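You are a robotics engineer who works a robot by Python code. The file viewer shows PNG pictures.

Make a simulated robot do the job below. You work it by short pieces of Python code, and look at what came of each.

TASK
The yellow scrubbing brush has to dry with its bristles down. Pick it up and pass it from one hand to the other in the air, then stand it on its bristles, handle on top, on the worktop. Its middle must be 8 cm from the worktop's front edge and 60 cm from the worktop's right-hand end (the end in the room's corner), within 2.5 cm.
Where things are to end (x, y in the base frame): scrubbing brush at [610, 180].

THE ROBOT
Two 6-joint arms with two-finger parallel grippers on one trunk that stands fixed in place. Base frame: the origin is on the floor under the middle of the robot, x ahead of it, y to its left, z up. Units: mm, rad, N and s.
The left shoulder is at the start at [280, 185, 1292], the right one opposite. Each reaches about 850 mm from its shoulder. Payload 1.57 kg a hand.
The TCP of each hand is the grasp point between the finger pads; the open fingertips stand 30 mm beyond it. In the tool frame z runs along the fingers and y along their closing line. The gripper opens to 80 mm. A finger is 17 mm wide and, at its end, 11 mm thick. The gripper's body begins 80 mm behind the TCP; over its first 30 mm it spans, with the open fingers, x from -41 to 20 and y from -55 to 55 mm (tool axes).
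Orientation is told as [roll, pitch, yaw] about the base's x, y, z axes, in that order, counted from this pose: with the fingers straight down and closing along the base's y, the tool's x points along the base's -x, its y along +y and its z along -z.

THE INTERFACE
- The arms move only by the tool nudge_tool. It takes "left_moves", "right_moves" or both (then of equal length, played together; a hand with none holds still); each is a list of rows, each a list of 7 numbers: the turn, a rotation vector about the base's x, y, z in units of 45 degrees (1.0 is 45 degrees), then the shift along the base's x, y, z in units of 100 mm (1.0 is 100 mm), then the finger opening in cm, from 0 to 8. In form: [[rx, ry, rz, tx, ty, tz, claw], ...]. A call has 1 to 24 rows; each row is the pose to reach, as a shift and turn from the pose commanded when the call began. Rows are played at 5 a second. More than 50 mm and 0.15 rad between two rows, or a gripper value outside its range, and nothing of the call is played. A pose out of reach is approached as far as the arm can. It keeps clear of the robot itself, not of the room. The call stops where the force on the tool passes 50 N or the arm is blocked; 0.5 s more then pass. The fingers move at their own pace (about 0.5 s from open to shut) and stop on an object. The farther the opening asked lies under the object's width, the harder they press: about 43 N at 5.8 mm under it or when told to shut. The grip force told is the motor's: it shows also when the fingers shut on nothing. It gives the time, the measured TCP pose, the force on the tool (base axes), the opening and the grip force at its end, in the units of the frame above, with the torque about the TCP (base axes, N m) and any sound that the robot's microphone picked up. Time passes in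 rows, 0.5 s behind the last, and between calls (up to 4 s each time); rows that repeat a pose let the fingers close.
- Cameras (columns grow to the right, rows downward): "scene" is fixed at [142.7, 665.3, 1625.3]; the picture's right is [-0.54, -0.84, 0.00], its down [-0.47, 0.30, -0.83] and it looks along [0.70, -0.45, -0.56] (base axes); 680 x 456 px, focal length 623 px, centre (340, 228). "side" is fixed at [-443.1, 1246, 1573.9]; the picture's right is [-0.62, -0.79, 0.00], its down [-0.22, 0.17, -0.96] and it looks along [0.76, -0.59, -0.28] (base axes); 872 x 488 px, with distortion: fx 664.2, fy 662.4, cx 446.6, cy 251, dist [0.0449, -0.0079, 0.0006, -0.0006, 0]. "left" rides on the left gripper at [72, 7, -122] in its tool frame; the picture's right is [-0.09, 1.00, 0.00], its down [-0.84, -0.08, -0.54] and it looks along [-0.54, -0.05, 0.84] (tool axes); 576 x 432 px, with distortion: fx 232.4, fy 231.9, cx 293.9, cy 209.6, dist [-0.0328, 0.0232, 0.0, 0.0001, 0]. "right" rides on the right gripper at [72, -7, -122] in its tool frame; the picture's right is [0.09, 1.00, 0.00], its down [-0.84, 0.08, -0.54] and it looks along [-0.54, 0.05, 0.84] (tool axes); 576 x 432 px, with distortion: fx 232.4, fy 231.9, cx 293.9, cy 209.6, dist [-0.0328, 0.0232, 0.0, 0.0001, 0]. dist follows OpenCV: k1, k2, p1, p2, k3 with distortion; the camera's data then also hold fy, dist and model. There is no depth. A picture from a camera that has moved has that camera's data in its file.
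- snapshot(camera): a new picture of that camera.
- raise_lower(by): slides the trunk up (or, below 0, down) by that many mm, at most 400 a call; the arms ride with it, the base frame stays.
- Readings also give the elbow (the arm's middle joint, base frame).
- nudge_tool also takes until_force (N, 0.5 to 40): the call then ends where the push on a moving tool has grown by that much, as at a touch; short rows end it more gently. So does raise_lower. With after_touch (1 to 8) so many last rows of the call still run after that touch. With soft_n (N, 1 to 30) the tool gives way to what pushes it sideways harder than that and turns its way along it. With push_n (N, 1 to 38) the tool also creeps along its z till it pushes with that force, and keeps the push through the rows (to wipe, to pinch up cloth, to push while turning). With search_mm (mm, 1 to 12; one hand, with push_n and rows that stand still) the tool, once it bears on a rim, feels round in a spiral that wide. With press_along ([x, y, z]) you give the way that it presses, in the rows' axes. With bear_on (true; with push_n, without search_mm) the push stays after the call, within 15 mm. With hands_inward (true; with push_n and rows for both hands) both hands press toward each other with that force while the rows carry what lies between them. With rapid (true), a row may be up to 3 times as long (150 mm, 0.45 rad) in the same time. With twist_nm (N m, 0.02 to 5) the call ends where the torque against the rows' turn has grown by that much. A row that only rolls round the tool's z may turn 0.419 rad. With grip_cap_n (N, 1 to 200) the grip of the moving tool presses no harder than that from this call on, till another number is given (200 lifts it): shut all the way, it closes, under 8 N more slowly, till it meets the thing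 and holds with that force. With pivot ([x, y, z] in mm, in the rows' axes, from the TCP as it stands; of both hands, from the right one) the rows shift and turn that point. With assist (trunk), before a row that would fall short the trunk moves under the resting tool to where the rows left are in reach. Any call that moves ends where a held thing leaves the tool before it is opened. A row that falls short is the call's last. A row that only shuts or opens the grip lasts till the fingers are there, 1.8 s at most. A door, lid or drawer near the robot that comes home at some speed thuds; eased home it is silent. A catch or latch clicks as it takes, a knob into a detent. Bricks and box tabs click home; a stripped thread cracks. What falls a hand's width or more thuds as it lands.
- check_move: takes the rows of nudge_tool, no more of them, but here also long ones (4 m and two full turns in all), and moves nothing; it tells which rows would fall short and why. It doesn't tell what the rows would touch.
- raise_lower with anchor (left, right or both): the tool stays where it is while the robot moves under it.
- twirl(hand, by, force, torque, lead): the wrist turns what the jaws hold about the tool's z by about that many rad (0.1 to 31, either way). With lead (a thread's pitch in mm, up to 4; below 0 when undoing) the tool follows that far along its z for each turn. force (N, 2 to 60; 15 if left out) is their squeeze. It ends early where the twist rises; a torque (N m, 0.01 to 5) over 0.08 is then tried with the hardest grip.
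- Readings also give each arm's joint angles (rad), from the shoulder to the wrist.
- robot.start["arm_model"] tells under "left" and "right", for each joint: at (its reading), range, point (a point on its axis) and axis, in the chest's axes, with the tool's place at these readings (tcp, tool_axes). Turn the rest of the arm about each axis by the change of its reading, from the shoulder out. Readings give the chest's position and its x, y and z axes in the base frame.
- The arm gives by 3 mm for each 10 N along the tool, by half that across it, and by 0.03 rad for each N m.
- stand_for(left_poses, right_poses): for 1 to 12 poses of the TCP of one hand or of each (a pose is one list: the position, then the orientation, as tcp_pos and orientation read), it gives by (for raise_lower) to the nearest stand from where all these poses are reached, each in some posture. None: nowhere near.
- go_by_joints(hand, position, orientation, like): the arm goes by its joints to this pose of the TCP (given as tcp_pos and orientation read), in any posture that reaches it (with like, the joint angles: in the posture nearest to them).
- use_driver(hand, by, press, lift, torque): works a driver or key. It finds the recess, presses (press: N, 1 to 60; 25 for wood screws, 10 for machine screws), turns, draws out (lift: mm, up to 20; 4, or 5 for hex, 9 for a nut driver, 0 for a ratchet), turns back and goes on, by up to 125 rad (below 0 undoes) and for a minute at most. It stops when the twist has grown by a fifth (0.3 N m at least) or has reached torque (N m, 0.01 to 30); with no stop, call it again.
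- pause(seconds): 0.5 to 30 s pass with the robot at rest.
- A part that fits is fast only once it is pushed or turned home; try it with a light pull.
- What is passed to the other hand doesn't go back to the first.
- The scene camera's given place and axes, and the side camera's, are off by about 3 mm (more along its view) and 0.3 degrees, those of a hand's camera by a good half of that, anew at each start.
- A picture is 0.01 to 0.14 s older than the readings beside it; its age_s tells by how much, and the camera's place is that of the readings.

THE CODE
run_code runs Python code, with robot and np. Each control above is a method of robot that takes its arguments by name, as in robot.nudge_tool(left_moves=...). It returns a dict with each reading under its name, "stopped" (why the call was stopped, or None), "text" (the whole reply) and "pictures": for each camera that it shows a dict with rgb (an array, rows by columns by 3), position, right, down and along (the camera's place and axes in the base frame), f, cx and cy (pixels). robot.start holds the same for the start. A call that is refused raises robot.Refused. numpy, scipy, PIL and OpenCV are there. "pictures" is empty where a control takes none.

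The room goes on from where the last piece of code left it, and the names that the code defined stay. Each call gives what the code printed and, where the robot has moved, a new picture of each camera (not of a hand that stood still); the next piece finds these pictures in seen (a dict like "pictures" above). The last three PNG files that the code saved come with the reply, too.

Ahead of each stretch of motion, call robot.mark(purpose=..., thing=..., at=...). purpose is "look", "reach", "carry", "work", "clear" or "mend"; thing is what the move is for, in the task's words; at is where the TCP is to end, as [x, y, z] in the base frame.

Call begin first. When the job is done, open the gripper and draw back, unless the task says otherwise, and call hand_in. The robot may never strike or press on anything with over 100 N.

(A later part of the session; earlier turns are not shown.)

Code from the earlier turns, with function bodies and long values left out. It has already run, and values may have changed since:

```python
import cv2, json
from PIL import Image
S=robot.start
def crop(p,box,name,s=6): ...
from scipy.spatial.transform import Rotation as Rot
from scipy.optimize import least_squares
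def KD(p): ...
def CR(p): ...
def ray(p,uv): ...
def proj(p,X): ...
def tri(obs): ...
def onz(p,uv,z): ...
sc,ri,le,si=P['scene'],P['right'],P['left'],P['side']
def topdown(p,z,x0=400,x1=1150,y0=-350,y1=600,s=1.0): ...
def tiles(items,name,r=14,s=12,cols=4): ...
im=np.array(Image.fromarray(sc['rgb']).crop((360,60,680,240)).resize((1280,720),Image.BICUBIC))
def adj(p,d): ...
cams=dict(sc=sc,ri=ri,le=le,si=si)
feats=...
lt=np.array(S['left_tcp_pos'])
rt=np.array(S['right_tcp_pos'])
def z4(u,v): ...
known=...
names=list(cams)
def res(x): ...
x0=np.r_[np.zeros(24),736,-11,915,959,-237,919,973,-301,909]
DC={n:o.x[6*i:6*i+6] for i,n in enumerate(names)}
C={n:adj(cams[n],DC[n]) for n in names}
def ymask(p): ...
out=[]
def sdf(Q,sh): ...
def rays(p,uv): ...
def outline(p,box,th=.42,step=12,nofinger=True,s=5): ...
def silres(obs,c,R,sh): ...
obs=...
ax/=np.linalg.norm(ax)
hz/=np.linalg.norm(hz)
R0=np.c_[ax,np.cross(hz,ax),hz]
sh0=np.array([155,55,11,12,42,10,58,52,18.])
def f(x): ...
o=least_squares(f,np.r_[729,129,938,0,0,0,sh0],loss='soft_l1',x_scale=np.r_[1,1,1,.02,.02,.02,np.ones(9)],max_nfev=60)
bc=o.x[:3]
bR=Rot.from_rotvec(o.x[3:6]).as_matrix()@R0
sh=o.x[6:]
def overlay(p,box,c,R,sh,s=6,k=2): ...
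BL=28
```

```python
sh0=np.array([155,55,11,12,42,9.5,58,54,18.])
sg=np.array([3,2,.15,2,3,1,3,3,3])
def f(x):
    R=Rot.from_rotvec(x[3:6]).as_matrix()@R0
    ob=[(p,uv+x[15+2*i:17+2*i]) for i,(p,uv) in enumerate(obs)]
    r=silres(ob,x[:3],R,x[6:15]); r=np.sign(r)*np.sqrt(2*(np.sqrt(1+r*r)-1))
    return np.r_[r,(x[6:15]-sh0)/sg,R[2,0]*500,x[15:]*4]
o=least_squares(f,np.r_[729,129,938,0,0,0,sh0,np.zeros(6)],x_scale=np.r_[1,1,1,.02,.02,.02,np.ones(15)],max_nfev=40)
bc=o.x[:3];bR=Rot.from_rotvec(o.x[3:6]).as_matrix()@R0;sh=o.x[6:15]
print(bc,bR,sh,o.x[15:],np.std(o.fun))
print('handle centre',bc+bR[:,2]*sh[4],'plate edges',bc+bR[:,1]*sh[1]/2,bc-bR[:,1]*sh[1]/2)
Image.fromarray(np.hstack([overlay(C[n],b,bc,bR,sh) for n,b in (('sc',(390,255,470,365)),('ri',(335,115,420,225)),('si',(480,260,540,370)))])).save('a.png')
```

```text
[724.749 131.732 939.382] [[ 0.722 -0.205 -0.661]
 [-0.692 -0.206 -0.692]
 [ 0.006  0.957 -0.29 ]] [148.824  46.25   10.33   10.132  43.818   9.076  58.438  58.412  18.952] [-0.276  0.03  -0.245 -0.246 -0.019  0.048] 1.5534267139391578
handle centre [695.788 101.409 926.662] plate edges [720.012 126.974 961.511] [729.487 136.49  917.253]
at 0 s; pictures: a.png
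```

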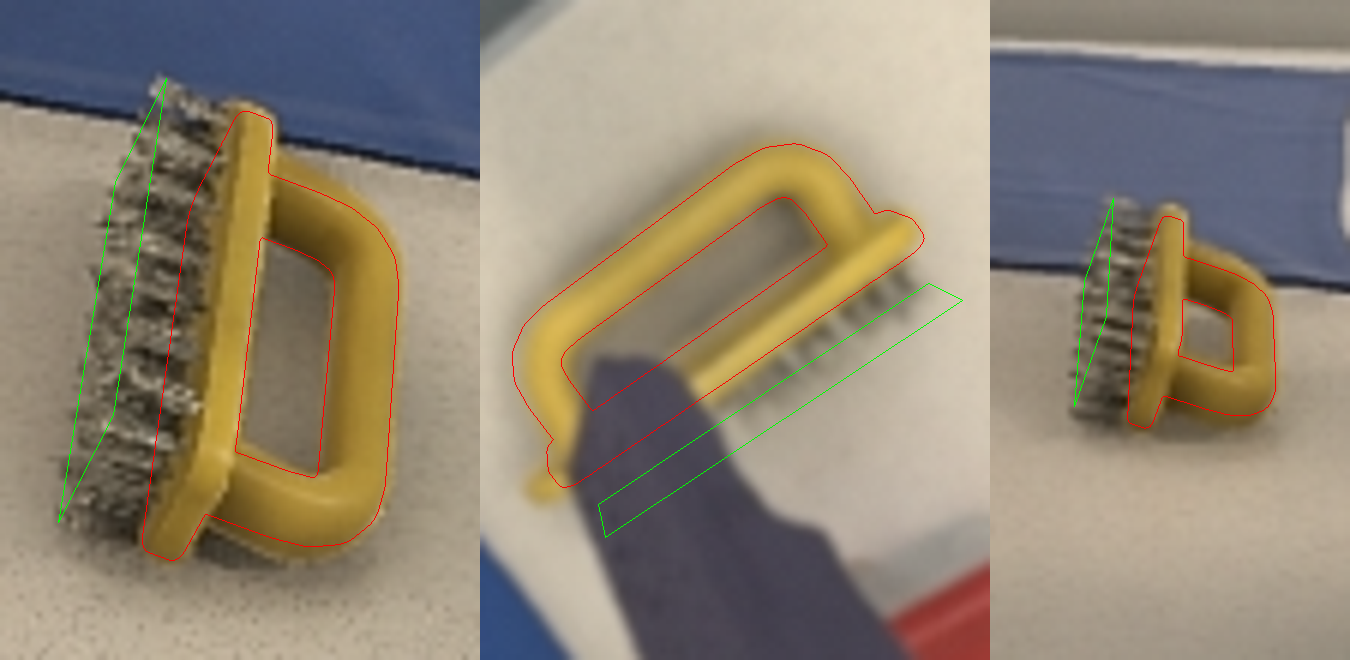

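```python
def keep(uv,a,b):
    a=np.array(a);b=np.array(b);n=np.array([-(b-a)[1],(b-a)[0]]);return uv[(uv-a)@n<0]
u_sc=keep(obs[0][1],(429.5,272),(415,347))
u_si=keep(obs[2][1],(508.7,294),(503.8,330))
u_ri=np.vstack([outline(ri,(335,130,415,203),step=6),np.array([[183,612],[200,631],[225,627],[200,590],[222,570]])/8+[319.5,119.5]])
obs2=[(C['sc'],u_sc),(C['ri'],u_ri),(C['si'],u_si)]
# drop points whose ray meets the bristle block
def notbristle(p,uv):
    o_,d=rays(p,uv);n=bR[:,2];t=((bc-n*5-o_)@n)/(d@n);Q=(o_+d*t[:,None]-bc)@bR
    return uv[~((np.abs(Q[:,0])<74)&(np.abs(Q[:,1])<30))]
obs=[(obs2[0][0],notbristle(*obs2[0])),obs2[1],(obs2[2][0],notbristle(*obs2[2]))]
o=least_squares(f,np.r_[729,129,938,0,0,0,sh0,np.zeros(6)],x_scale=np.r_[1,1,1,.02,.02,.02,np.ones(15)],max_nfev=40)
bc=o.x[:3];bR=Rot.from_rotvec(o.x[3:6]).as_matrix()@R0;sh=o.x[6:15]
print(bc,bR,sh,o.x[15:],np.std(o.fun))
print('handle centre',bc+bR[:,2]*sh[4],'plate edges',bc+bR[:,1]*sh[1]/2,bc-bR[:,1]*sh[1]/2)
ims=[]
for (n,b),(p,uv) in zip((('sc',(390,255,470,365)),('ri',(335,115,420,225)),('si',(480,260,540,370))),obs):
    im=overlay(C[n],b,bc,bR,sh)
    for u in (uv+.5-b[:2])*6: cv2.circle(im,tuple(int(k) for k in u),1,(0,0,255),-1)
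    ims.append(im)
Image.fromarray(np.hstack(ims)).save('a.png')
for uv in [(504,189),(501,340),(499.5,450)]: print('edge',onz(C['sc'],uv,914))
print('jug base',onz(C['sc'],(286,375),914),'jug top',tri([(C['sc'],(281,307)),(C['le'],(326,217)),(C['si'],(423,287))]))
print('lid',tri([(C['sc'],(322,271)),(C['le'],(274,240)),(C['si'],(441,290))]))
print('tap tip',tri([(C['si'],(266,430)),(C['le'],(508,133))]))
```

```text
[725.198 132.882 942.025] [[ 0.73  -0.258 -0.633]
 [-0.683 -0.264 -0.68 ]
 [ 0.008  0.929 -0.369]] [162.575  41.671  10.691  12.023  46.333   8.754  58.503  56.91   19.296] [-0.305  0.16  -0.323 -0.233  0.019  0.062] 1.3313801494355217
handle centre [695.872 101.354 924.915] plate edges [719.821 127.375 961.387] [730.575 138.388 922.663]
edge [ 966.584 -294.544  914.   ]
edge [620.912  55.682 914.   ]
edge [470.92 206.38 914.  ]
jug base [741.327 383.612 914.   ] jug top (array([ 736.8,  386.9, 1058.1]), [array([-0.7, -1.9]), array([1.1, 0.5]), array([1.5, 1.3])])
lid (array([848.8, 251. , 990. ]), [array([ 1.3, -1.5]), array([1.2, 0.4]), array([0.5, 1. ])])
tap tip (array([625.7, 836.8, 913.2]), [array([-2. , -1.7]), array([-1.5, -1.4])])
at 0 s; pictures: a.png
```

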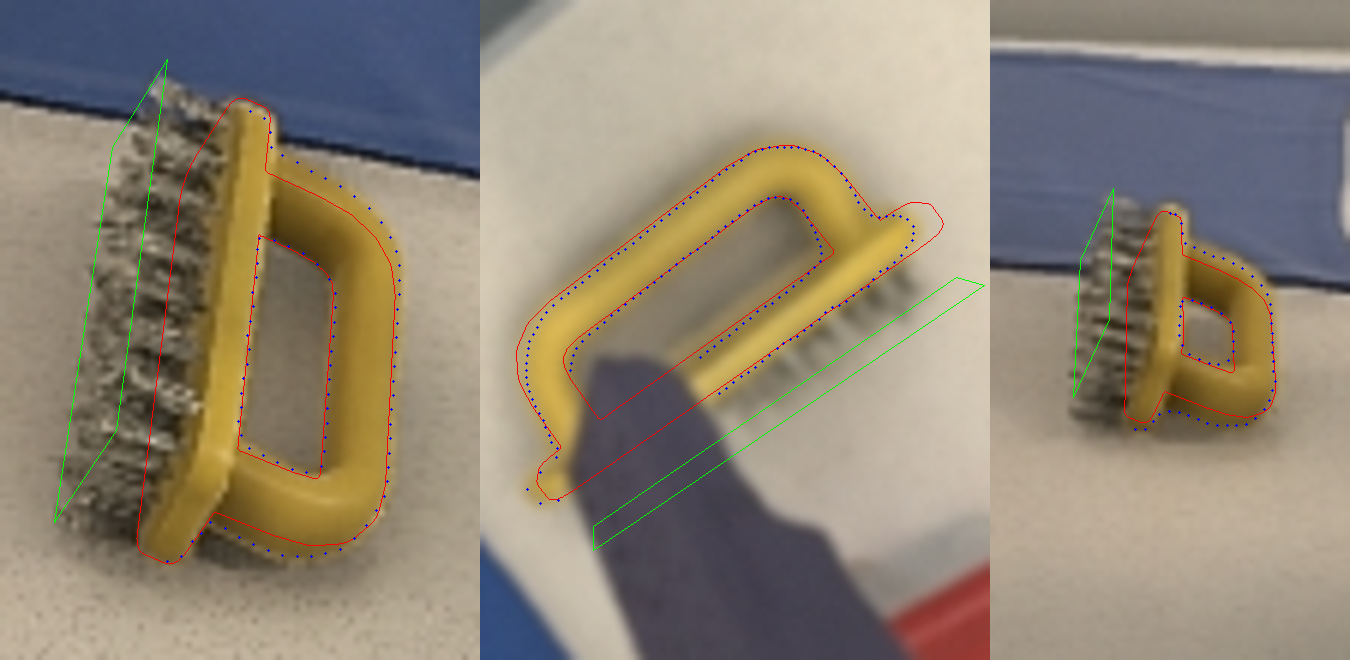

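```python
def sdf(Q,sh):
    L,W,T,rc,H,r,a0,a1,rb,ry,tap,off=sh
    e=2.5
    q=np.abs(Q[...,:2])-[L/2-rc,W/2-rc]; q[...,1]-=tap*Q[...,0]/75
    d2=np.linalg.norm(np.maximum(q,0),axis=-1)+np.minimum(q.max(-1),0)-rc+e
    dz=np.abs(Q[...,2])-T/2+e
    dp=np.hypot(np.maximum(d2,0),np.maximum(dz,0))+np.minimum(np.maximum(d2,dz),0)-e
    A=np.array([a0,0]);B=np.array([a1,H]);Cc=np.array([0,H])
    p0=B+(A-B)/np.linalg.norm(A-B)*rb;p2=B+[-rb,0]
    pts=[A+(B-A)*.12]+[(1-t)**2*p0+2*t*(1-t)*B+t*t*p2 for t in np.linspace(0,1,5)]+[Cc]
    X=np.stack([np.abs(Q[...,0]-off),Q[...,2]],-1);d=1e9
    for u,v in zip(pts[:-1],pts[1:]):
        t=np.clip(((X-u)@(v-u))/((v-u)@(v-u)),0,1)
        d=np.minimum(d,((X-u-t[...,None]*(v-u))**2).sum(-1))
    dh=np.maximum(np.sqrt(d+(Q[...,1]*r/ry)**2)-r,-Q[...,2])
    return np.minimum(dp,dh)
sh0=np.array([155,52,11,12,44,9,58,54,18.,12,0,0])
sg=np.array([3,3,.3,2,3,1,3,3,3,2,2,2])
def f(x):
    R=Rot.from_rotvec(x[3:6]).as_matrix()@R0
    ob=[(p,uv+x[18+2*i:20+2*i]) for i,(p,uv) in enumerate(obs)]
    r=silres(ob,x[:3],R,x[6:18]); r=np.sign(r)*np.sqrt(2*(np.sqrt(1+r*r)-1))
    return np.r_[r,(x[6:18]-sh0)/sg,R[2,0]*100,x[18:]*4]
o=least_squares(f,np.r_[729,129,938,0,0,0,sh0,np.zeros(6)],x_scale=np.r_[1,1,1,.02,.02,.02,np.ones(18)],max_nfev=40)
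bc=o.x[:3];bR=Rot.from_rotvec(o.x[3:6]).as_matrix()@R0;sh=o.x[6:18]
print(bc,bR,sh,o.x[18:],np.std(o.fun))
print('handle centre',bc+bR[:,2]*sh[4],'plate edges',bc+bR[:,1]*sh[1]/2,bc-bR[:,1]*sh[1]/2)
ims=[]
for (n,b),(p,uv) in zip((('sc',(390,255,470,365)),('ri',(335,115,420,225)),('si',(480,260,540,370))),obs):
    im=overlay(C[n],b,bc,bR,sh)
    for u in (uv+.5-b[:2])*6: cv2.circle(im,tuple(int(k) for k in u),1,(0,0,255),-1)
    ims.append(im)
Image.fromarray(np.hstack(ims)).save('a.png')
```

```text
[728.179 130.253 942.648] [[ 0.728 -0.286 -0.624]
 [-0.684 -0.232 -0.692]
 [ 0.053  0.93  -0.364]] [156.959  40.568  10.404  11.147  46.494   8.053  58.531  56.778  21.032
  12.556  -1.997  -4.672] [-0.296  0.029 -0.171 -0.241  0.244 -0.116] 0.8345889547319536
handle centre [699.18   98.096 925.715] plate edges [722.381 125.55  961.508] [733.977 134.956 923.788]
at 0 s; pictures: a.png
```

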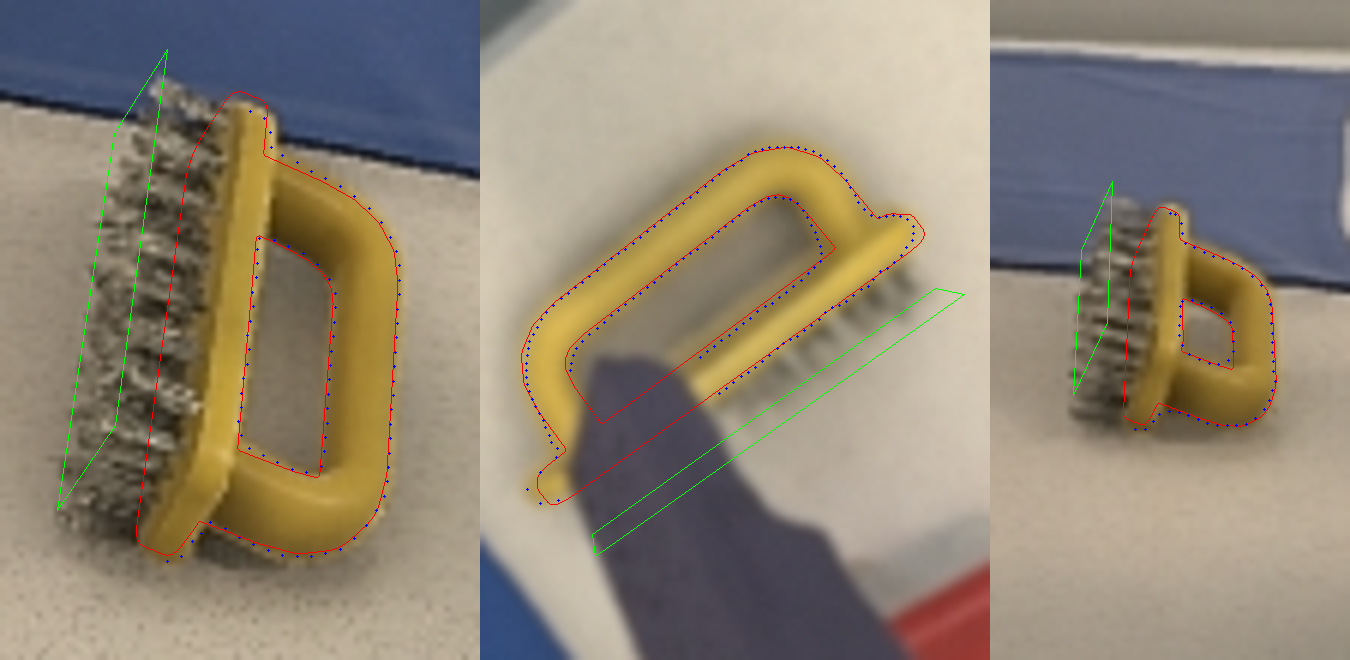

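```python
u=obs2[1][1]; U=(u+.5-[335,115])*6+[480,0]
a_=np.array([697,360.]);b_=np.array([818,268.]);n_=np.array([-(b_-a_)[1],(b_-a_)[0]]);n_/=np.linalg.norm(n_)
bad=(np.abs((U-a_)@n_)<9)&(U[:,0]<830)
u=np.vstack([u[~bad],np.linspace([378,432],[570,293],14)/8+[319.5,119.5]])
obs[1]=(C['ri'],u)
def lows(c,R,s):
    return c[2]-R[2,1]*(s[1]/2-2.5)+R[2,2]*(s[2]/2-2.5)-2.5, c[2]+R[2,2]*s[4]-np.hypot(R[2,1]*s[9],R[2,2]*s[5])
sg=np.array([5,5,.3,3,3,1,3,3,3,2,.5,2])
def f(x):
    R=Rot.from_rotvec(x[3:6]).as_matrix()@R0
    ob=[(p,uv+x[18+2*i:20+2*i]) for i,(p,uv) in enumerate(obs)]
    r=silres(ob,x[:3],R,x[6:18]); r=np.sign(r)*np.sqrt(2*(np.sqrt(1+r*r)-1))
    l=lows(x[:3],R,x[6:18])
    return np.r_[r,(x[6:18]-sh0)/sg,R[2,0]*300,x[18:]*3,(l[0]-l[1])]
o=least_squares(f,np.r_[729,129,938,0,0,0,sh0,np.zeros(6)],x_scale=np.r_[1,1,1,.02,.02,.02,np.ones(18)],max_nfev=40)
bc=o.x[:3];bR=Rot.from_rotvec(o.x[3:6]).as_matrix()@R0;sh=o.x[6:18]
print(bc,bR,sh,o.x[18:],np.std(o.fun),lows(bc,bR,sh))
ims=[]
for (n,b),(p,uv) in zip((('sc',(390,255,470,365)),('ri',(335,115,420,225)),('si',(480,260,540,370))),obs):
    im=overlay(C[n],b,bc,bR,sh,k=1)
    for u in (uv+.5-b[:2])*6: cv2.circle(im,tuple(int(k) for k in u),1,(0,0,255),-1)
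    ims.append(im)
Image.fromarray(np.hstack(ims)).save('a.png')

RH=np.diag([-1.,1,-1])
def o2R(o):return Rot.from_euler('xyz',o).as_matrix()@RH
def R2o(R):return Rot.from_matrix(R@RH).as_euler('xyz')
AM=S['arm_model'];chest=np.array(S['chest position'])
def fk(h,q):
    m=AM[h];R=np.eye(3);t=np.zeros(3);pts=[]
    for i in range(7):
        p=np.array(m['point'][i]);pts.append(R@p+t+chest)
        Ri=Rot.from_rotvec(np.array(m['axis'][i])*(q[i]-m['at'][i])).as_matrix()
        t=t+R@(p-Ri@p);R=R@Ri
    return R@m['tcp']+t+chest,R@np.array(m['tool_axes']).T,np.array(pts)
def ik(h,p,R,q0):
    idx=[0,1,3,4,5,6];rg=np.array(AM[h]['range'])[idx]
    def g(x):
        q=np.zeros(7);q[idx]=x;a,b,_=fk(h,q);return np.r_[a-p,200*Rot.from_matrix(b@R.T).as_rotvec()]
    s=least_squares(g,np.clip(np.array(q0)[idx],rg[:,0]+1e-4,rg[:,1]-1e-4),bounds=(rg[:,0],rg[:,1]));q=np.zeros(7);q[idx]=s.x
    return q,np.linalg.norm(s.fun)
print(fk('left',S['left_joint angles'])[0])
```

```text
[727.943 129.663 938.451] [[ 0.735 -0.193 -0.65 ]
 [-0.678 -0.188 -0.711]
 [ 0.015  0.963 -0.269]] [152.69   47.885  10.575  12.822  44.476   7.816  59.198  56.939  19.962
  13.672   0.331  -4.248] [-0.265  0.215 -0.269 -0.014  0.199  0.136] 0.8198886778115684 (np.float64(914.5505777855341), np.float64(913.1561662281332))
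[ 509.172  334.816 1360.107]
at 0 s; pictures: a.png
```

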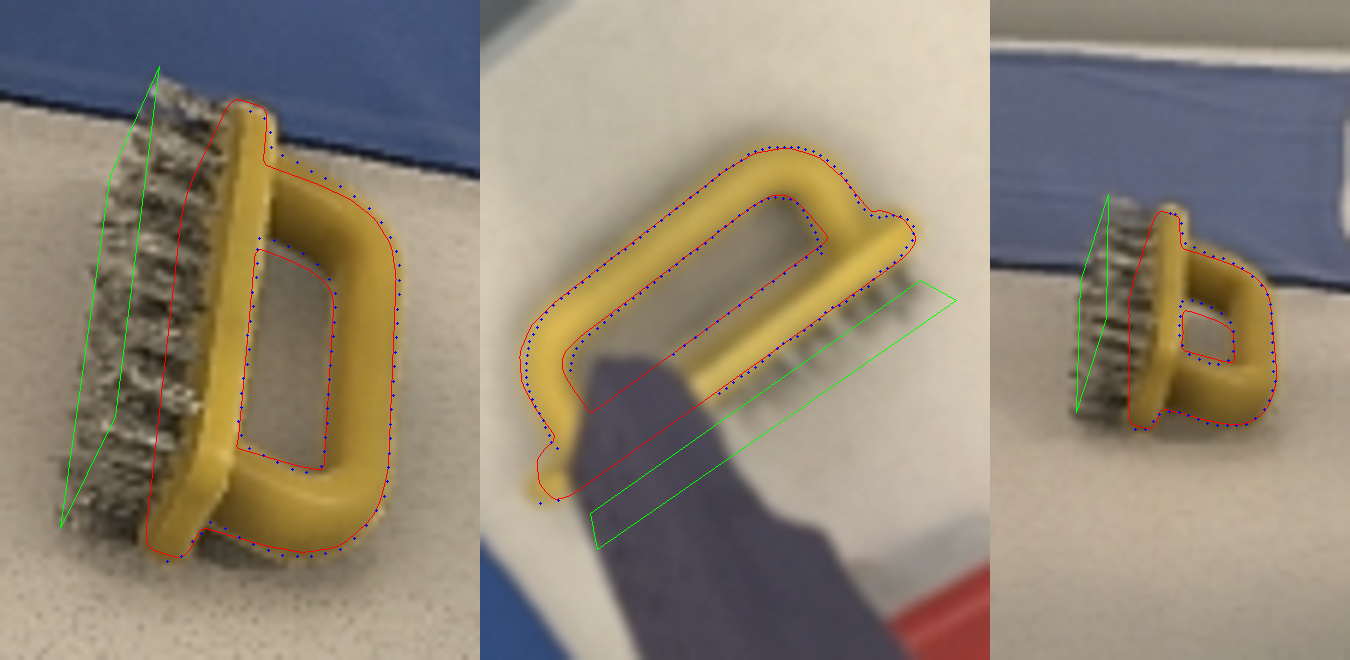

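```python
from scipy.spatial.transform import Slerp
def Rz(d):return Rot.from_euler('z',d,degrees=True).as_matrix()
def Rx(d):return Rot.from_euler('x',d,degrees=True).as_matrix()
# tool frames in the brush frame
GL_R=np.c_[[-1,0,0],[0,0,-1],[0,-1,0]].astype(float); GL_p=np.array([22,19,-11.])
GR_R=RH.copy(); GR_p=np.array([-4,0,56.])
print(np.linalg.det(GL_R))
def spheres(h,q):
    p,R,J=fk(h,q);s=[]
    for a,b,r in((J[1],J[3],50),(J[3],J[4],50),(J[4],J[5],45),(J[5],p-R[:,2]*125,45)):
        s+=[(*x,r) for x in np.linspace(a,b,7)]
    s.append((*(p+R@[78,0,-130]),28))
    for y in(-42,42):
        s+=[(*(p+R@[0,y,z]),14) for z in range(-80,31,15)]
    for y in(-35,0,35): s.append((*(p+R@[-10,y,-100]),35))
    return np.array(s)
def clear(ql,qr):
    a,b=spheres('left',ql),spheres('right',qr)
    return (np.linalg.norm(a[:,None,:3]-b[None,:,:3],axis=-1)-a[:,None,3]-b[None,:,3]).min()
def bez(P,t):
    P=[np.array(x,float) for x in P]
    while len(P)>1:P=[a*(1-t)+b*t for a,b in zip(P[:-1],P[1:])]
    return P[0]
def ease(t):t=np.clip(t,0,1);return .35*t+.65*t*t*(3-2*t)
def path(P,Ra,Rb,n,g0,g1,rwin=(0,1),win=(0,1)):
    ts=np.linspace(0,1,200);X=np.array([bez(P,t) for t in ts]);s=np.r_[0,np.cumsum(np.linalg.norm(np.diff(X,axis=0),axis=1))]
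    rv=Rot.from_matrix(Rb@Ra.T).as_rotvec();out=[]
    for i in range(1,n+1):
        u=np.clip((i/n-win[0])/(win[1]-win[0]),0,1);e=ease(u)
        t=np.interp(e*s[-1],s,ts);k=ease((u-rwin[0])/(rwin[1]-rwin[0]))
        out.append((bez(P,t),Rot.from_rotvec(rv*k).as_matrix()@Ra,g1 if u>.3 else g0))
    return out
cmd={h:(np.array(S[h+'_tcp_pos']),o2R(S[h+'_orientation'])) for h in('left','right')}
last=S
def rows(h,pa):
    p0,R0_=cmd[h]
    return [[float(v) for v in (*(Rot.from_matrix(R@R0_.T).as_rotvec()/(np.pi/4)),*((p-p0)/100),g/10)] for p,R,g in pa]
def sim(L,Rr,ql,qr,v=False):
    cl=[];er=0;dq=0
    for a,b in zip(L,Rr):
        q1,e1=ik('left',a[0],a[1],ql);q2,e2=ik('right',b[0],b[1],qr)
        dq=max(dq,np.abs(q1-ql).max(),np.abs(q2-qr).max());ql,qr=q1,q2
        cl.append(round(clear(ql,qr)));er=max(er,e1,e2)
    print('clear',cl,'err %.1f dq %.2f'%(er,dq),'\n ',ql,qr);return ql,qr
def steps(pa,st):
    pp=[st]+[(a,b) for a,b,_ in pa]
    return max(np.linalg.norm(a[0]-b[0]) for a,b in zip(pp[:-1],pp[1:])).round(1),round(max(Rot.from_matrix(a[1]@b[1].T).magnitude() for a,b in zip(pp[:-1],pp[1:])),3)
bR=Rz(-43)@Rx(107)
print(bR)
gp=bc+bR@GL_p;gR=bR@GL_R;pre=gp+bR[:,1]*85
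hc=np.array([660,10,1090.]);hR=Rz(-20)@Rx(50)
lh=hc+hR@GL_p;lhR=hR@GL_R;rh=hc+hR@GR_p;rhR=hR@GR_R;rwait=rh+hR[:,2]*170;rpre=rh+hR[:,2]*75
print(gp,pre,lh,rh,rwait)
L1=path([cmd['left'][0],pre+[-40,40,110],pre],cmd['left'][1],gR,14,80,54)
R1=path([cmd['right'][0],rwait],cmd['right'][1],rhR,14,80,54,win=(0,.8))
print(steps(L1,cmd['left']),steps(R1,cmd['right']))
ql,qr=sim(L1,R1,np.array(S['left_joint angles']),np.array(S['right_joint angles']))
ql,qr=sim(path([pre,gp],gR,gR,4,54,54),[R1[-1]]*4,ql,qr)
ql,qr=sim(path([gp,gp+[-10,-10,110],lh],gR,lhR,13,0,0,rwin=(.15,1)),path([rwait,rpre],rhR,rhR,13,54,54,win=(.5,1)),ql,qr)
ql,qr=sim([(lh,lhR,0)]*4,path([rpre,rh],rhR,rhR,4,54,54),ql,qr)
pR=Rz(-45);pc=np.array([610,180,914+28.]);rp=pc+pR@GR_p
ql,qr=sim(path([lh,lh+hR[:,1]*200,[690,340,1270]],lhR,lhR,18,54,54,win=(0,.7)),path([rh,rp+[0,0,110],rp+[0,0,15]],rhR,pR@GR_R,18,0,0,win=(.25,1),rwin=(0,.85)),ql,qr)
print(robot.check_move(left_moves=rows('left',L1),right_moves=rows('right',R1))['text'])
```

```text
1.0
[[ 0.731 -0.199 -0.652]
 [-0.682 -0.214 -0.699]
 [ 0.     0.956 -0.292]]
[747.418 118.29  959.837] [ 730.47   100.114 1041.122] [ 687.732   21.87  1097.484] [ 641.569  -28.943 1125.996] [ 597.029 -151.317 1235.27 ]
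(np.float64(42.9), 0.076) (np.float64(12.8), 0.11)
clear [246, 254, 254, 247, 233, 209, 188, 171, 160, 154, 150, 133, 122, 117] err 0.0 dq 0.18 
  [-0.319  0.796  0.     1.859 -0.664  0.446  0.165] [ 0.463  0.208  0.     2.367  1.068  1.052 -0.909]
clear [121, 127, 133, 137] err 0.0 dq 0.07 
  [-0.267  1.023  0.     1.745 -0.861  0.348  0.328] [ 0.463  0.208  0.     2.367  1.068  1.052 -0.909]
clear [136, 135, 142, 153, 166, 182, 170, 152, 131, 111, 88, 66, 51] err 0.0 dq 0.25 
  [-0.061  0.821  0.     1.721  0.813  1.013 -0.879] [ 0.211  0.396  0.     2.407  1.422  0.874 -1.128]
clear [38, 18, 2, -2] err 0.0 dq 0.10 
  [-0.061  0.821  0.     1.721  0.813  1.013 -0.879] [ 0.022  0.576  0.     2.36   1.721  0.824 -1.304]
clear [-2, -3, 1, 27, 59, 90, 118, 142, 158, 158, 153, 144, 131, 111, 89, 75, 75, 77] err 0.0 dq 0.76 
  [ 0.563  0.779  0.     1.116  0.417  1.811 -0.93 ] [-0.842  0.963  0.     1.542  0.     0.637  1.628]
every row is in reach
at 0 s; pictures: scene, side
```

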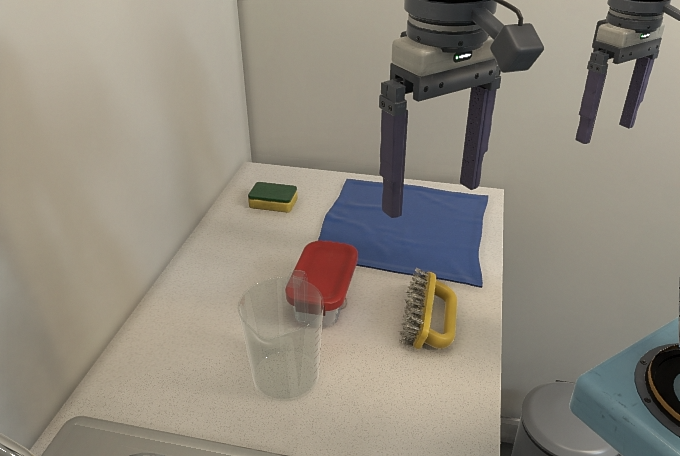

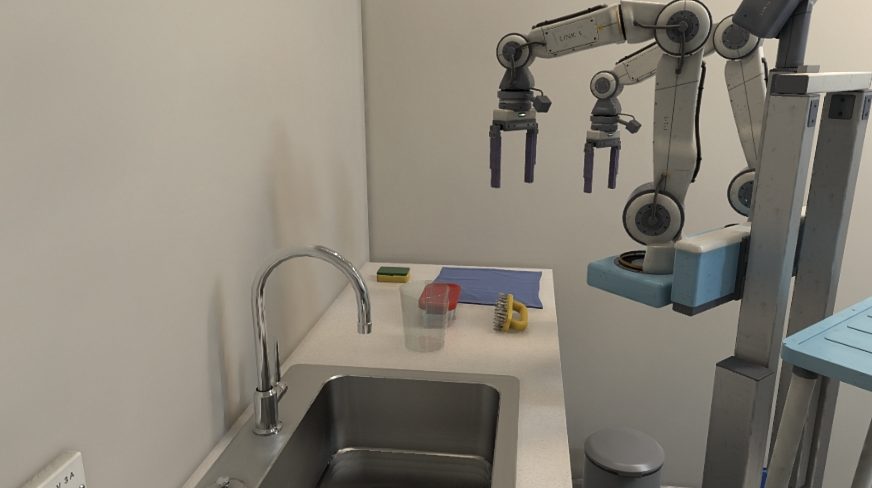

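```python
for hc,yaw,roll in (([680,10,1130],-10,45),([700,30,1130],-20,45),([690,0,1110],0,45)):
    hc=np.array(hc,float);hR=Rz(yaw)@Rx(roll);print(hc,yaw,roll)
    lh=hc+hR@GL_p;lhR=hR@GL_R;rh=hc+hR@GR_p;rhR=hR@GR_R;rwait=rh+hR[:,2]*160;rpre=rh+hR[:,2]*75
    R1=path([cmd['right'][0],rwait],cmd['right'][1],rhR,14,80,54,win=(0,.8))
    ql,qr=sim(L1,R1,np.array(S['left_joint angles']),np.array(S['right_joint angles']))
    ql,qr=sim(path([gp,gp+[-10,-10,110],lh],gR,lhR,13,0,0,rwin=(.15,1)),path([rwait,rpre],rhR,rhR,13,54,54,win=(.5,1)),ik('left',gp,gR,ql)[0],qr)
    ql,qr=sim(path([lh,lh+hR[:,1]*200,[690,340,1290]],lhR,lhR,18,54,54,win=(0,.7)),path([rh,rp+[0,0,130],rp+[0,0,15]],rhR,pR@GR_R,18,0,0,win=(.2,1),rwin=(0,.7)),ql,ik('right',rh,rhR,qr)[0])
```

```text
[ 680.   10. 1130.] -10 45
clear [246, 253, 251, 243, 224, 198, 175, 159, 149, 138, 119, 104, 96, 92] err 0.0 dq 0.13 
  [-0.319  0.796  0.     1.859 -0.664  0.446  0.165] [ 0.317  0.246  0.     2.025  0.858  1.182 -0.613]
clear [115, 113, 118, 128, 141, 157, 162, 144, 124, 105, 88, 66, 51] err 0.0 dq 0.27 
  [-0.004  0.755  0.     1.748  0.932  1.051 -0.827] [ 0.149  0.356  0.     2.115  1.029  0.97  -0.718]
clear [-2, -2, 1, 23, 51, 79, 103, 117, 121, 123, 123, 123, 104, 87, 82, 82, 85, 89] err 0.0 dq 0.46 
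  [ 0.617  0.749  0.     1.149  0.538  1.823 -0.813] [-0.842  0.963  0.     1.542  0.     0.637  1.628]
[ 700.   30. 1130.] -20 45
clear [246, 252, 245, 234, 213, 184, 159, 139, 127, 115, 94, 79, 71, 66] err 0.0 dq 0.13 
  [-0.319  0.796  0.     1.859 -0.664  0.446  0.165] [ 0.245  0.14   0.     2.175  0.981  1.009 -0.525]
clear [89, 88, 94, 103, 118, 137, 152, 134, 116, 99, 85, 65, 51] err 0.0 dq 0.27 
  [ 0.012  0.867  0.     1.5    0.776  1.234 -0.805] [ 0.063  0.299  0.     2.212  1.21   0.811 -0.675]
clear [-2, -3, -1, 21, 49, 77, 101, 114, 117, 118, 118, 115, 97, 82, 78, 80, 83, 87] err 0.0 dq 0.50 
  [ 0.579  0.82   0.     1.014  0.472  1.941 -0.901] [-0.842  0.963  0.     1.542  0.     0.637  1.628]
[ 690.    0. 1110.] 0 45
clear [247, 254, 255, 249, 234, 210, 188, 170, 158, 152, 135, 117, 105, 99] err 0.0 dq 0.14 
  [-0.319  0.796  0.     1.859 -0.664  0.446  0.165] [ 0.304  0.448  0.     1.786  0.776  1.299 -0.675]
clear [125, 123, 128, 136, 150, 165, 159, 141, 123, 105, 86, 65, 51] err 0.0 dq 0.28 
  [-0.013  0.76   0.     1.842  1.104  0.914 -0.864] [ 0.165  0.523  0.     1.908  0.904  1.092 -0.76 ]
clear [-2, -2, 3, 27, 55, 82, 106, 121, 126, 128, 129, 129, 109, 91, 86, 86, 89, 93] err 0.0 dq 0.45 
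  [ 0.652  0.675  0.     1.285  0.602  1.7   -0.735] [-0.842  0.963  0.     1.542  0.     0.637  1.628]
at 0 s; pictures: none, as the robot has not moved
```

```python
def run(L=None,Rr=None,**k):
    global last
    a={}
    if L:a['left_moves']=rows('left',L)
    if Rr:a['right_moves']=rows('right',Rr)
    last=robot.nudge_tool(**a,**k);print(last['text'])
    for h,pa in(('left',L),('right',Rr)):
        if pa:
            m=(np.array(last[h+'_tcp_pos']),o2R(last[h+'_orientation']))
            print(h,'err',m[0]-pa[-1][0],Rot.from_matrix(m[1]@pa[-1][1].T).as_rotvec())
            cmd[h]=m if last['stopped'] else (pa[-1][0],pa[-1][1])
    return last
hc=np.array([685,0,1115.]);hR=Rz(-10)@Rx(45)
lh=hc+hR@GL_p;lhR=hR@GL_R;rh=hc+hR@GR_p;rhR=hR@GR_R;rwait=rh+hR[:,2]*160;rpre=rh+hR[:,2]*75
L1=path([cmd['left'][0],pre+[-40,40,110],pre],cmd['left'][1],gR,14,80,56)
R1=path([cmd['right'][0],rwait],cmd['right'][1],rhR,14,80,54,win=(0,.8))
robot.mark(purpose='reach',thing='scrubbing brush',at=gp.round().tolist())
run(L1,R1);
```

```text
clock: 3.5
left_tcp_pos: [730.9, 98.1, 1041.1]
left_orientation: [0.299, 0.0, -0.751]
left_wrist_force: [0.0, -0.4, -0.5]
left_moment: [0.0, 0.01, 0.0]
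left_opening: 56.0
left_grasp_force: 0.1
left_joint angles: [-0.323, 0.792, 0.0, 1.861, -0.668, 0.449, 0.175]
left_elbow: [525.6, 104.0, 1499.8]
right_tcp_pos: [656.7, -150.2, 1267.1]
right_orientation: [0.782, -0.002, -0.171]
right_wrist_force: [0.9, -0.9, 0.7]
right_moment: [0.01, 0.0, 0.0]
right_opening: 54.0
right_grasp_force: 0.1
right_joint angles: [0.335, 0.295, 0.0, 2.012, 0.857, 1.168, -0.654]
right_elbow: [402.1, -227.9, 1596.4]
left joints allow a turn about the tool's z of: [3.142, -2.793]
right joints allow a turn about the tool's z of: [3.665, -2.269]
trunk travel left (down, up): [-887.0, 103.0]
chest position: [279.8, 0.8, 1292.4]
chest axes: [[1.0, 0.0, -0.0001], [0.0, 1.0, 0.0], [0.0001, 0.0, 1.0]]
left err [ 0.43  -2.014 -0.022] [ 0.002 -0.002 -0.001]
right err [ 2.161 -0.48  -0.635] [-0.004 -0.001  0.004]
at 3 s; pictures: scene, right, left, side
```

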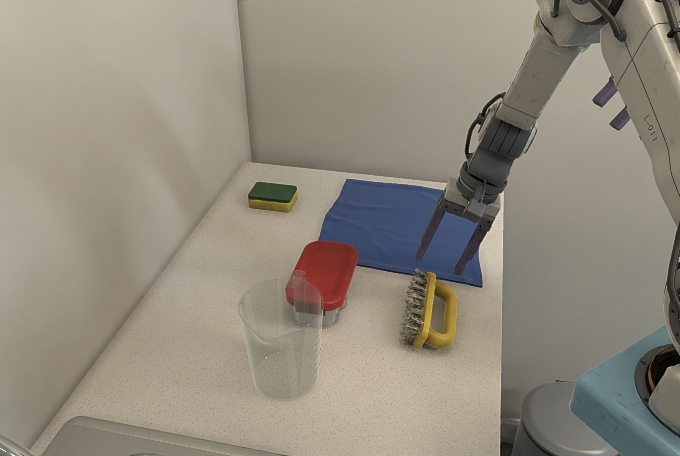

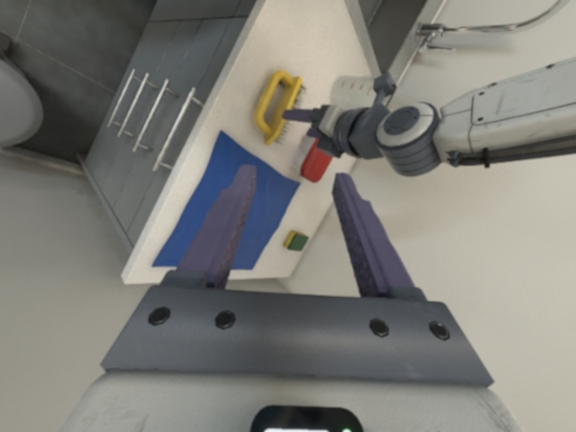

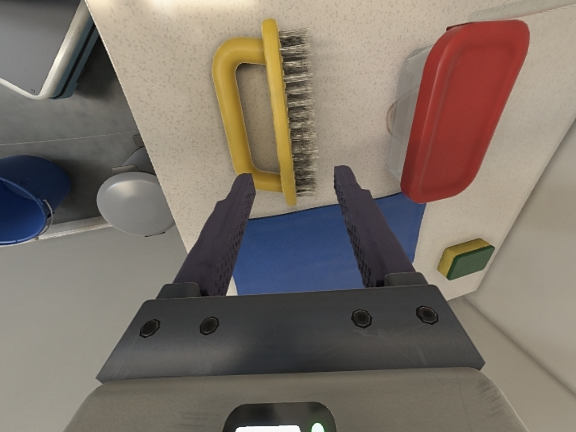

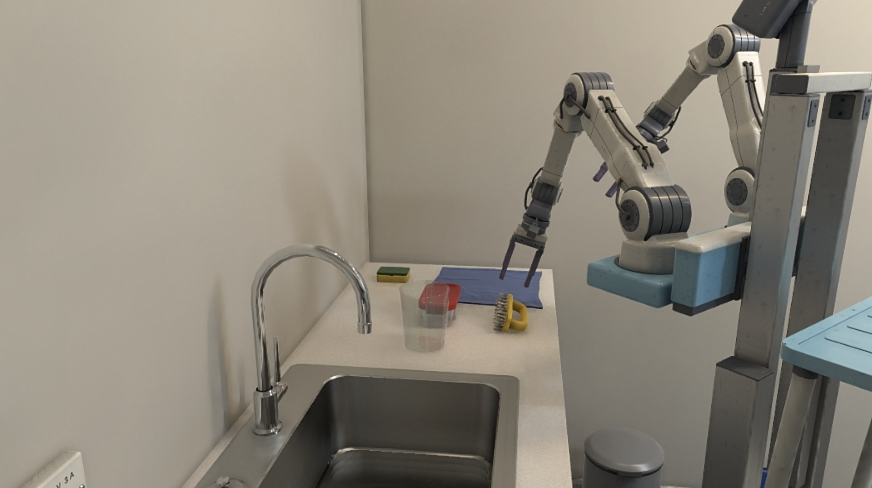

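```python
l2,r2=seen['left'],seen['right']
print(l2['position'],last['pictures']['left']['position'])
ul=outline(l2,(200,10,310,215),step=30); 
ur=outline(r2,(245,62,310,152),step=10)
ul=keep(ul,(283,20),(300,205))if False else ul
obs=obs[:3]+[(l2,ul),(r2,ur)]
def f(x):
    R=Rot.from_rotvec(x[3:6]).as_matrix()@bR
    ob=[(p,uv+x[18+2*i:20+2*i]) for i,(p,uv) in enumerate(obs)]
    r=silres(ob,x[:3],R,x[6:18]); r=np.sign(r)*np.sqrt(np.log1p(r*r))
    l=lows(x[:3],R,x[6:18])
    return np.r_[r,(x[6:18]-sh0)/sg,R[2,0]*100,x[18:]*1.5,(l[0]-l[1])]
o=least_squares(f,np.r_[bc,0,0,0,sh,np.zeros(10)],x_scale=np.r_[1,1,1,.02,.02,.02,np.ones(22)],max_nfev=40)
bc2=o.x[:3];bR2=Rot.from_rotvec(o.x[3:6]).as_matrix()@bR;sh2=o.x[6:18]
print(bc2,bR2,sh2,o.x[18:],np.std(o.fun),lows(bc2,bR2,sh2))
ims=[overlay(l2,(190,5,370,225),bc2,bR2,sh2,s=4,k=1),overlay(r2,(235,52,325,162),bc2,bR2,sh2,s=8,k=1)]
for sy in(-1,1):
    q=np.array([[-8.5,sy*28,30],[8.5,sy*28,30],[8.5,sy*39,30],[-8.5,sy*39,30]])@gR.T+gp
    cv2.polylines(ims[0],[((proj(l2,q)+.5-[190,5])*4).astype('int32')],True,(0,0,255),1)
Image.fromarray(np.hstack(ims)).save('a.png')
```

```text
Traceback (most recent call last):
  File "code13", line 3, in <module>
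    print(l2['position'],last['pictures']['left']['position'])
                         ~~~~~~~~~~~~~~~~^^^^^^^^
KeyError: 'left'
at 3 s; pictures: none, as the robot has not moved
```

```python
print(l2['position'],pre+gR@[72,7,-122])
ul=outline(l2,(200,10,310,215),step=30); 
ur=outline(r2,(245,62,310,152),step=10)
obs=obs[:3]+[(l2,ul),(r2,ur)]
def f(x):
    R=Rot.from_rotvec(x[3:6]).as_matrix()@bR
    ob=[(p,uv+x[18+2*i:20+2*i]) for i,(p,uv) in enumerate(obs)]
    r=silres(ob,x[:3],R,x[6:18]); r=np.sign(r)*np.sqrt(np.log1p(r*r))
    l=lows(x[:3],R,x[6:18])
    return np.r_[r,(x[6:18]-sh0)/sg,R[2,0]*100,x[18:]*1.5,(l[0]-l[1])]
o=least_squares(f,np.r_[bc,0,0,0,sh,np.zeros(10)],x_scale=np.r_[1,1,1,.02,.02,.02,np.ones(22)],max_nfev=40)
bc2=o.x[:3];bR2=Rot.from_rotvec(o.x[3:6]).as_matrix()@bR;sh2=o.x[6:18]
print(bc2,bR2,sh2,o.x[18:],np.std(o.fun),lows(bc2,bR2,sh2))
ims=[overlay(l2,(190,5,370,225),bc2,bR2,sh2,s=4,k=1),overlay(r2,(235,52,325,162),bc2,bR2,sh2,s=8,k=1)]
for sy in(-1,1):
    q=np.array([[-8.5,sy*28,30],[8.5,sy*28,30],[8.5,sy*39,30],[-8.5,sy*39,30]])@gR.T+gp
    cv2.polylines(ims[0],[((proj(l2,q)+.5-[190,5])*4).astype('int32')],True,(0,0,255),1)
Image.fromarray(np.hstack(ims)).save('a.png')
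```

```text
[ 657.6  126.4 1160.8] [ 658.051  128.027 1159.838]
[728.536 130.221 939.538] [[ 0.727 -0.232 -0.647]
 [-0.685 -0.172 -0.708]
 [ 0.053  0.957 -0.284]] [153.471  46.909  10.75   16.473  44.749   8.221  56.124  58.526  22.366
  12.584   0.115  -4.327] [-0.667  0.046 -0.192  0.396  0.017  0.027 -0.469 -0.397  0.104  0.007] 0.690133812470559 (np.float64(916.1585954882901), np.float64(914.5698295351364))
at 3 s; pictures: a.png
```

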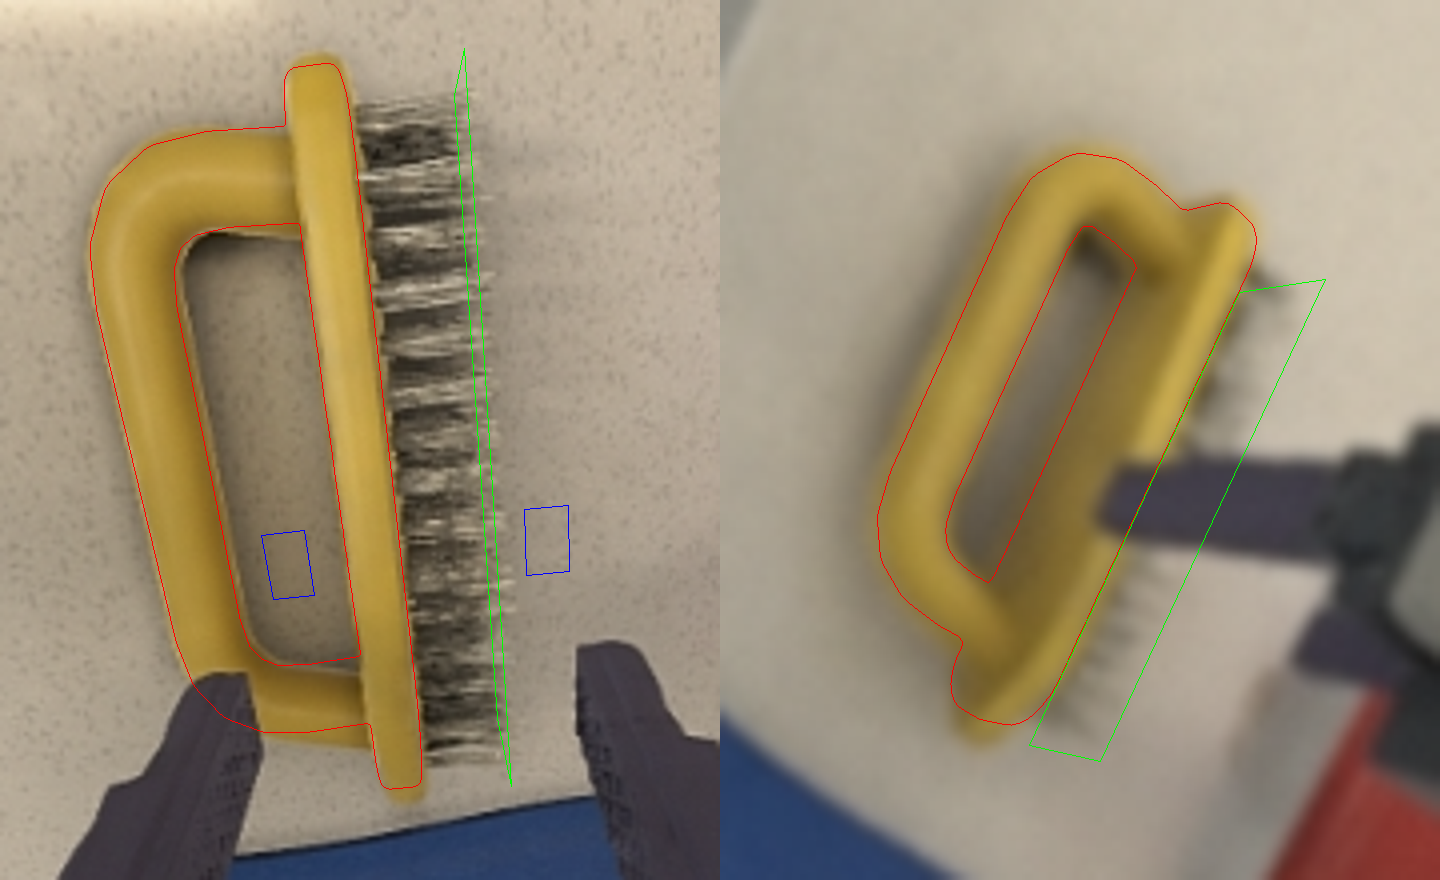

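```python
gp=gp+bR[:,1]*1-bR[:,2]*1.5
robot.mark(purpose='reach',thing='scrubbing brush',at=gp.round().tolist())
run(path([pre,gp],gR,gR,5,56,56));
if last['stopped'] is None and np.linalg.norm(last['left_wrist_force'])<5:
    run([(gp,gR,0)],grip_cap_n=20);
```

```text
clock: 4.9
left_tcp_pos: [747.3, 117.6, 961.5]
left_orientation: [0.299, 0.0, -0.748]
left_wrist_force: [-0.8, 0.6, -0.2]
left_moment: [0.0, 0.03, -0.01]
left_opening: 56.0
left_grasp_force: 0.1
left_joint angles: [-0.269, 1.019, 0.0, 1.745, -0.86, 0.353, 0.33]
left_elbow: [566.4, 105.8, 1431.7]
right_tcp_pos: [656.7, -150.2, 1267.0]
right_orientation: [0.782, -0.002, -0.171]
right_wrist_force: [-0.6, 0.1, -0.6]
right_moment: [-0.01, 0.02, -0.01]
right_opening: 54.0
right_grasp_force: 0.1
right_joint angles: [0.335, 0.295, 0.0, 2.014, 0.857, 1.168, -0.654]
right_elbow: [402.1, -227.9, 1596.4]
left joints allow a turn about the tool's z of: [3.316, -2.618]
trunk travel left (down, up): [-887.0, 103.0]
chest position: [279.9, 0.7, 1292.4]
chest axes: [[1.0, 0.0, -0.0001], [0.0, 1.0, 0.0], [0.0001, 0.0, 1.0]]
left err [-0.897 -1.525  0.269] [ 0.002 -0.002  0.002]
clock: 6.4
left_tcp_pos: [746.2, 117.8, 963.6]
left_orientation: [0.299, 0.0, -0.748]
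left_wrist_force: [0.9, 0.7, -0.4]
left_mean force: [0.28, 0.03, 0.16]
left_moment: [0.01, 0.02, -0.02]
left_opening: 35.7
left_grasp_force: 17.4
left_joint angles: [-0.267, 1.018, 0.0, 1.747, -0.857, 0.351, 0.325]
left_elbow: [567.7, 105.8, 1437.7]
right_tcp_pos: [656.7, -150.2, 1267.0]
right_orientation: [0.782, -0.002, -0.171]
right_wrist_force: [-0.1, -0.7, -0.4]
right_mean force: [0.04, 0.08, -0.06]
right_moment: [0.02, 0.04, -0.05]
right_opening: 54.0
right_grasp_force: 0.0
right_joint angles: [0.335, 0.295, 0.0, 2.014, 0.857, 1.168, -0.654]
right_elbow: [402.1, -227.9, 1596.4]
left joints allow a turn about the tool's z of: [3.316, -2.618]
trunk travel left (down, up): [-887.0, 103.0]
chest position: [279.8, 0.8, 1292.4]
chest axes: [[1.0, 0.0, -0.0001], [0.0, 1.0, 0.0], [0.0001, 0.0, 1.0]]
left err [-1.997 -1.325  2.369] [ 0.002 -0.002  0.002]
at 6 s; pictures: scene, left, side
```

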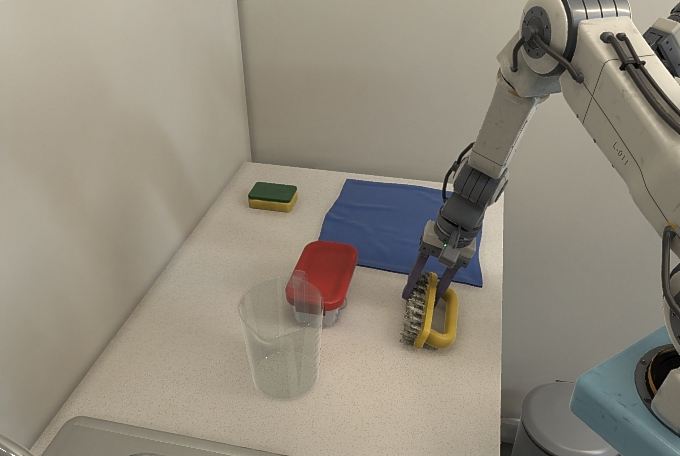

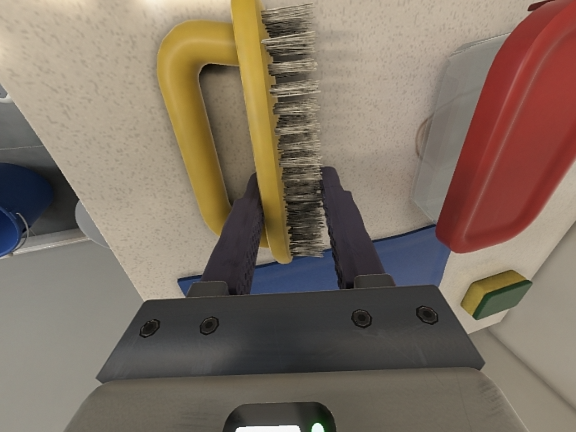

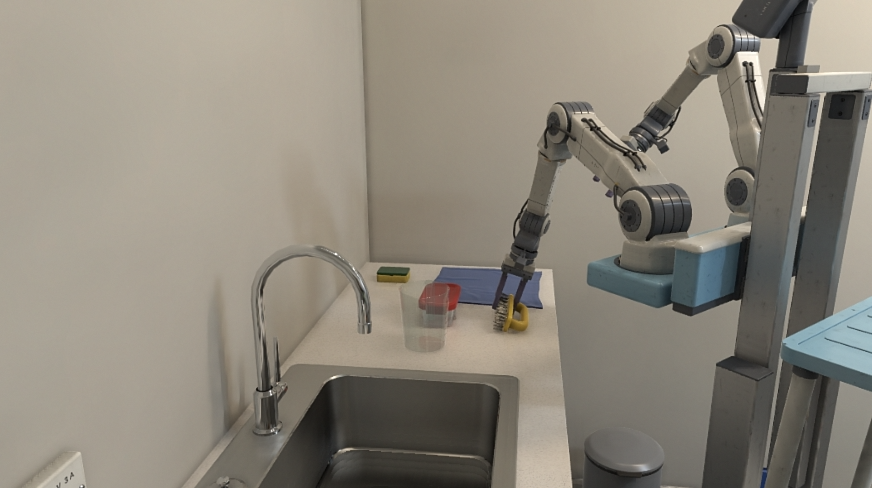

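```python
l3=seen['left']
L2=path([gp,gp+[-10,-10,110],lh],gR,lhR,14,0,0,rwin=(.15,1));R2=path([rwait,rpre],rhR,rhR,14,54,54,win=(.5,1))
print(steps(L2,cmd['left']),steps(R2,cmd['right']))
ck=robot.check_move(left_moves=rows('left',L2),right_moves=rows('right',R2))['text'];print(ck)
if ck.startswith('every row'):
    robot.mark(purpose='carry',thing='scrubbing brush',at=lh.round().tolist())
    run(L2,R2);
```

```text
(np.float64(19.0), 0.134) (np.float64(16.0), 0.0)
every row is in reach
clock: 9.6
left_tcp_pos: [710.4, 16.5, 1121.1]
left_orientation: [-0.784, -0.001, -0.174]
left_wrist_force: [0.0, 0.1, -1.7]
left_moment: [0.03, -0.08, 0.01]
left_opening: 35.7
left_grasp_force: 16.4
left_joint angles: [-0.026, 0.796, 0.0, 1.726, 0.956, 1.026, -0.838]
left_elbow: [539.8, 175.1, 1497.4]
right_tcp_pos: [665.6, -90.6, 1207.3]
right_orientation: [0.782, 0.0, -0.171]
right_wrist_force: [-0.4, 0.1, -0.2]
right_moment: [-0.01, 0.0, 0.0]
right_opening: 54.0
right_grasp_force: 0.1
right_joint angles: [0.173, 0.407, 0.0, 2.098, 1.031, 0.963, -0.764]
right_elbow: [438.8, -213.2, 1581.5]
left joints allow a turn about the tool's z of: [2.094, -3.84]
right joints allow a turn about the tool's z of: [3.665, -2.094]
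trunk travel left (down, up): [-887.0, 103.0]
chest position: [279.8, 0.8, 1292.4]
chest axes: [[1.0, 0.0, -0.0001], [0.0, 1.0, 0.0], [0.0001, 0.0, 1.0]]
left err [ 0.051 -0.571  0.443] [ 0.001 -0.001  0.001]
right err [ 0.624 -0.071 -0.331] [-0.003  0.001  0.004]
at 10 s; pictures: scene, right, left, side
```

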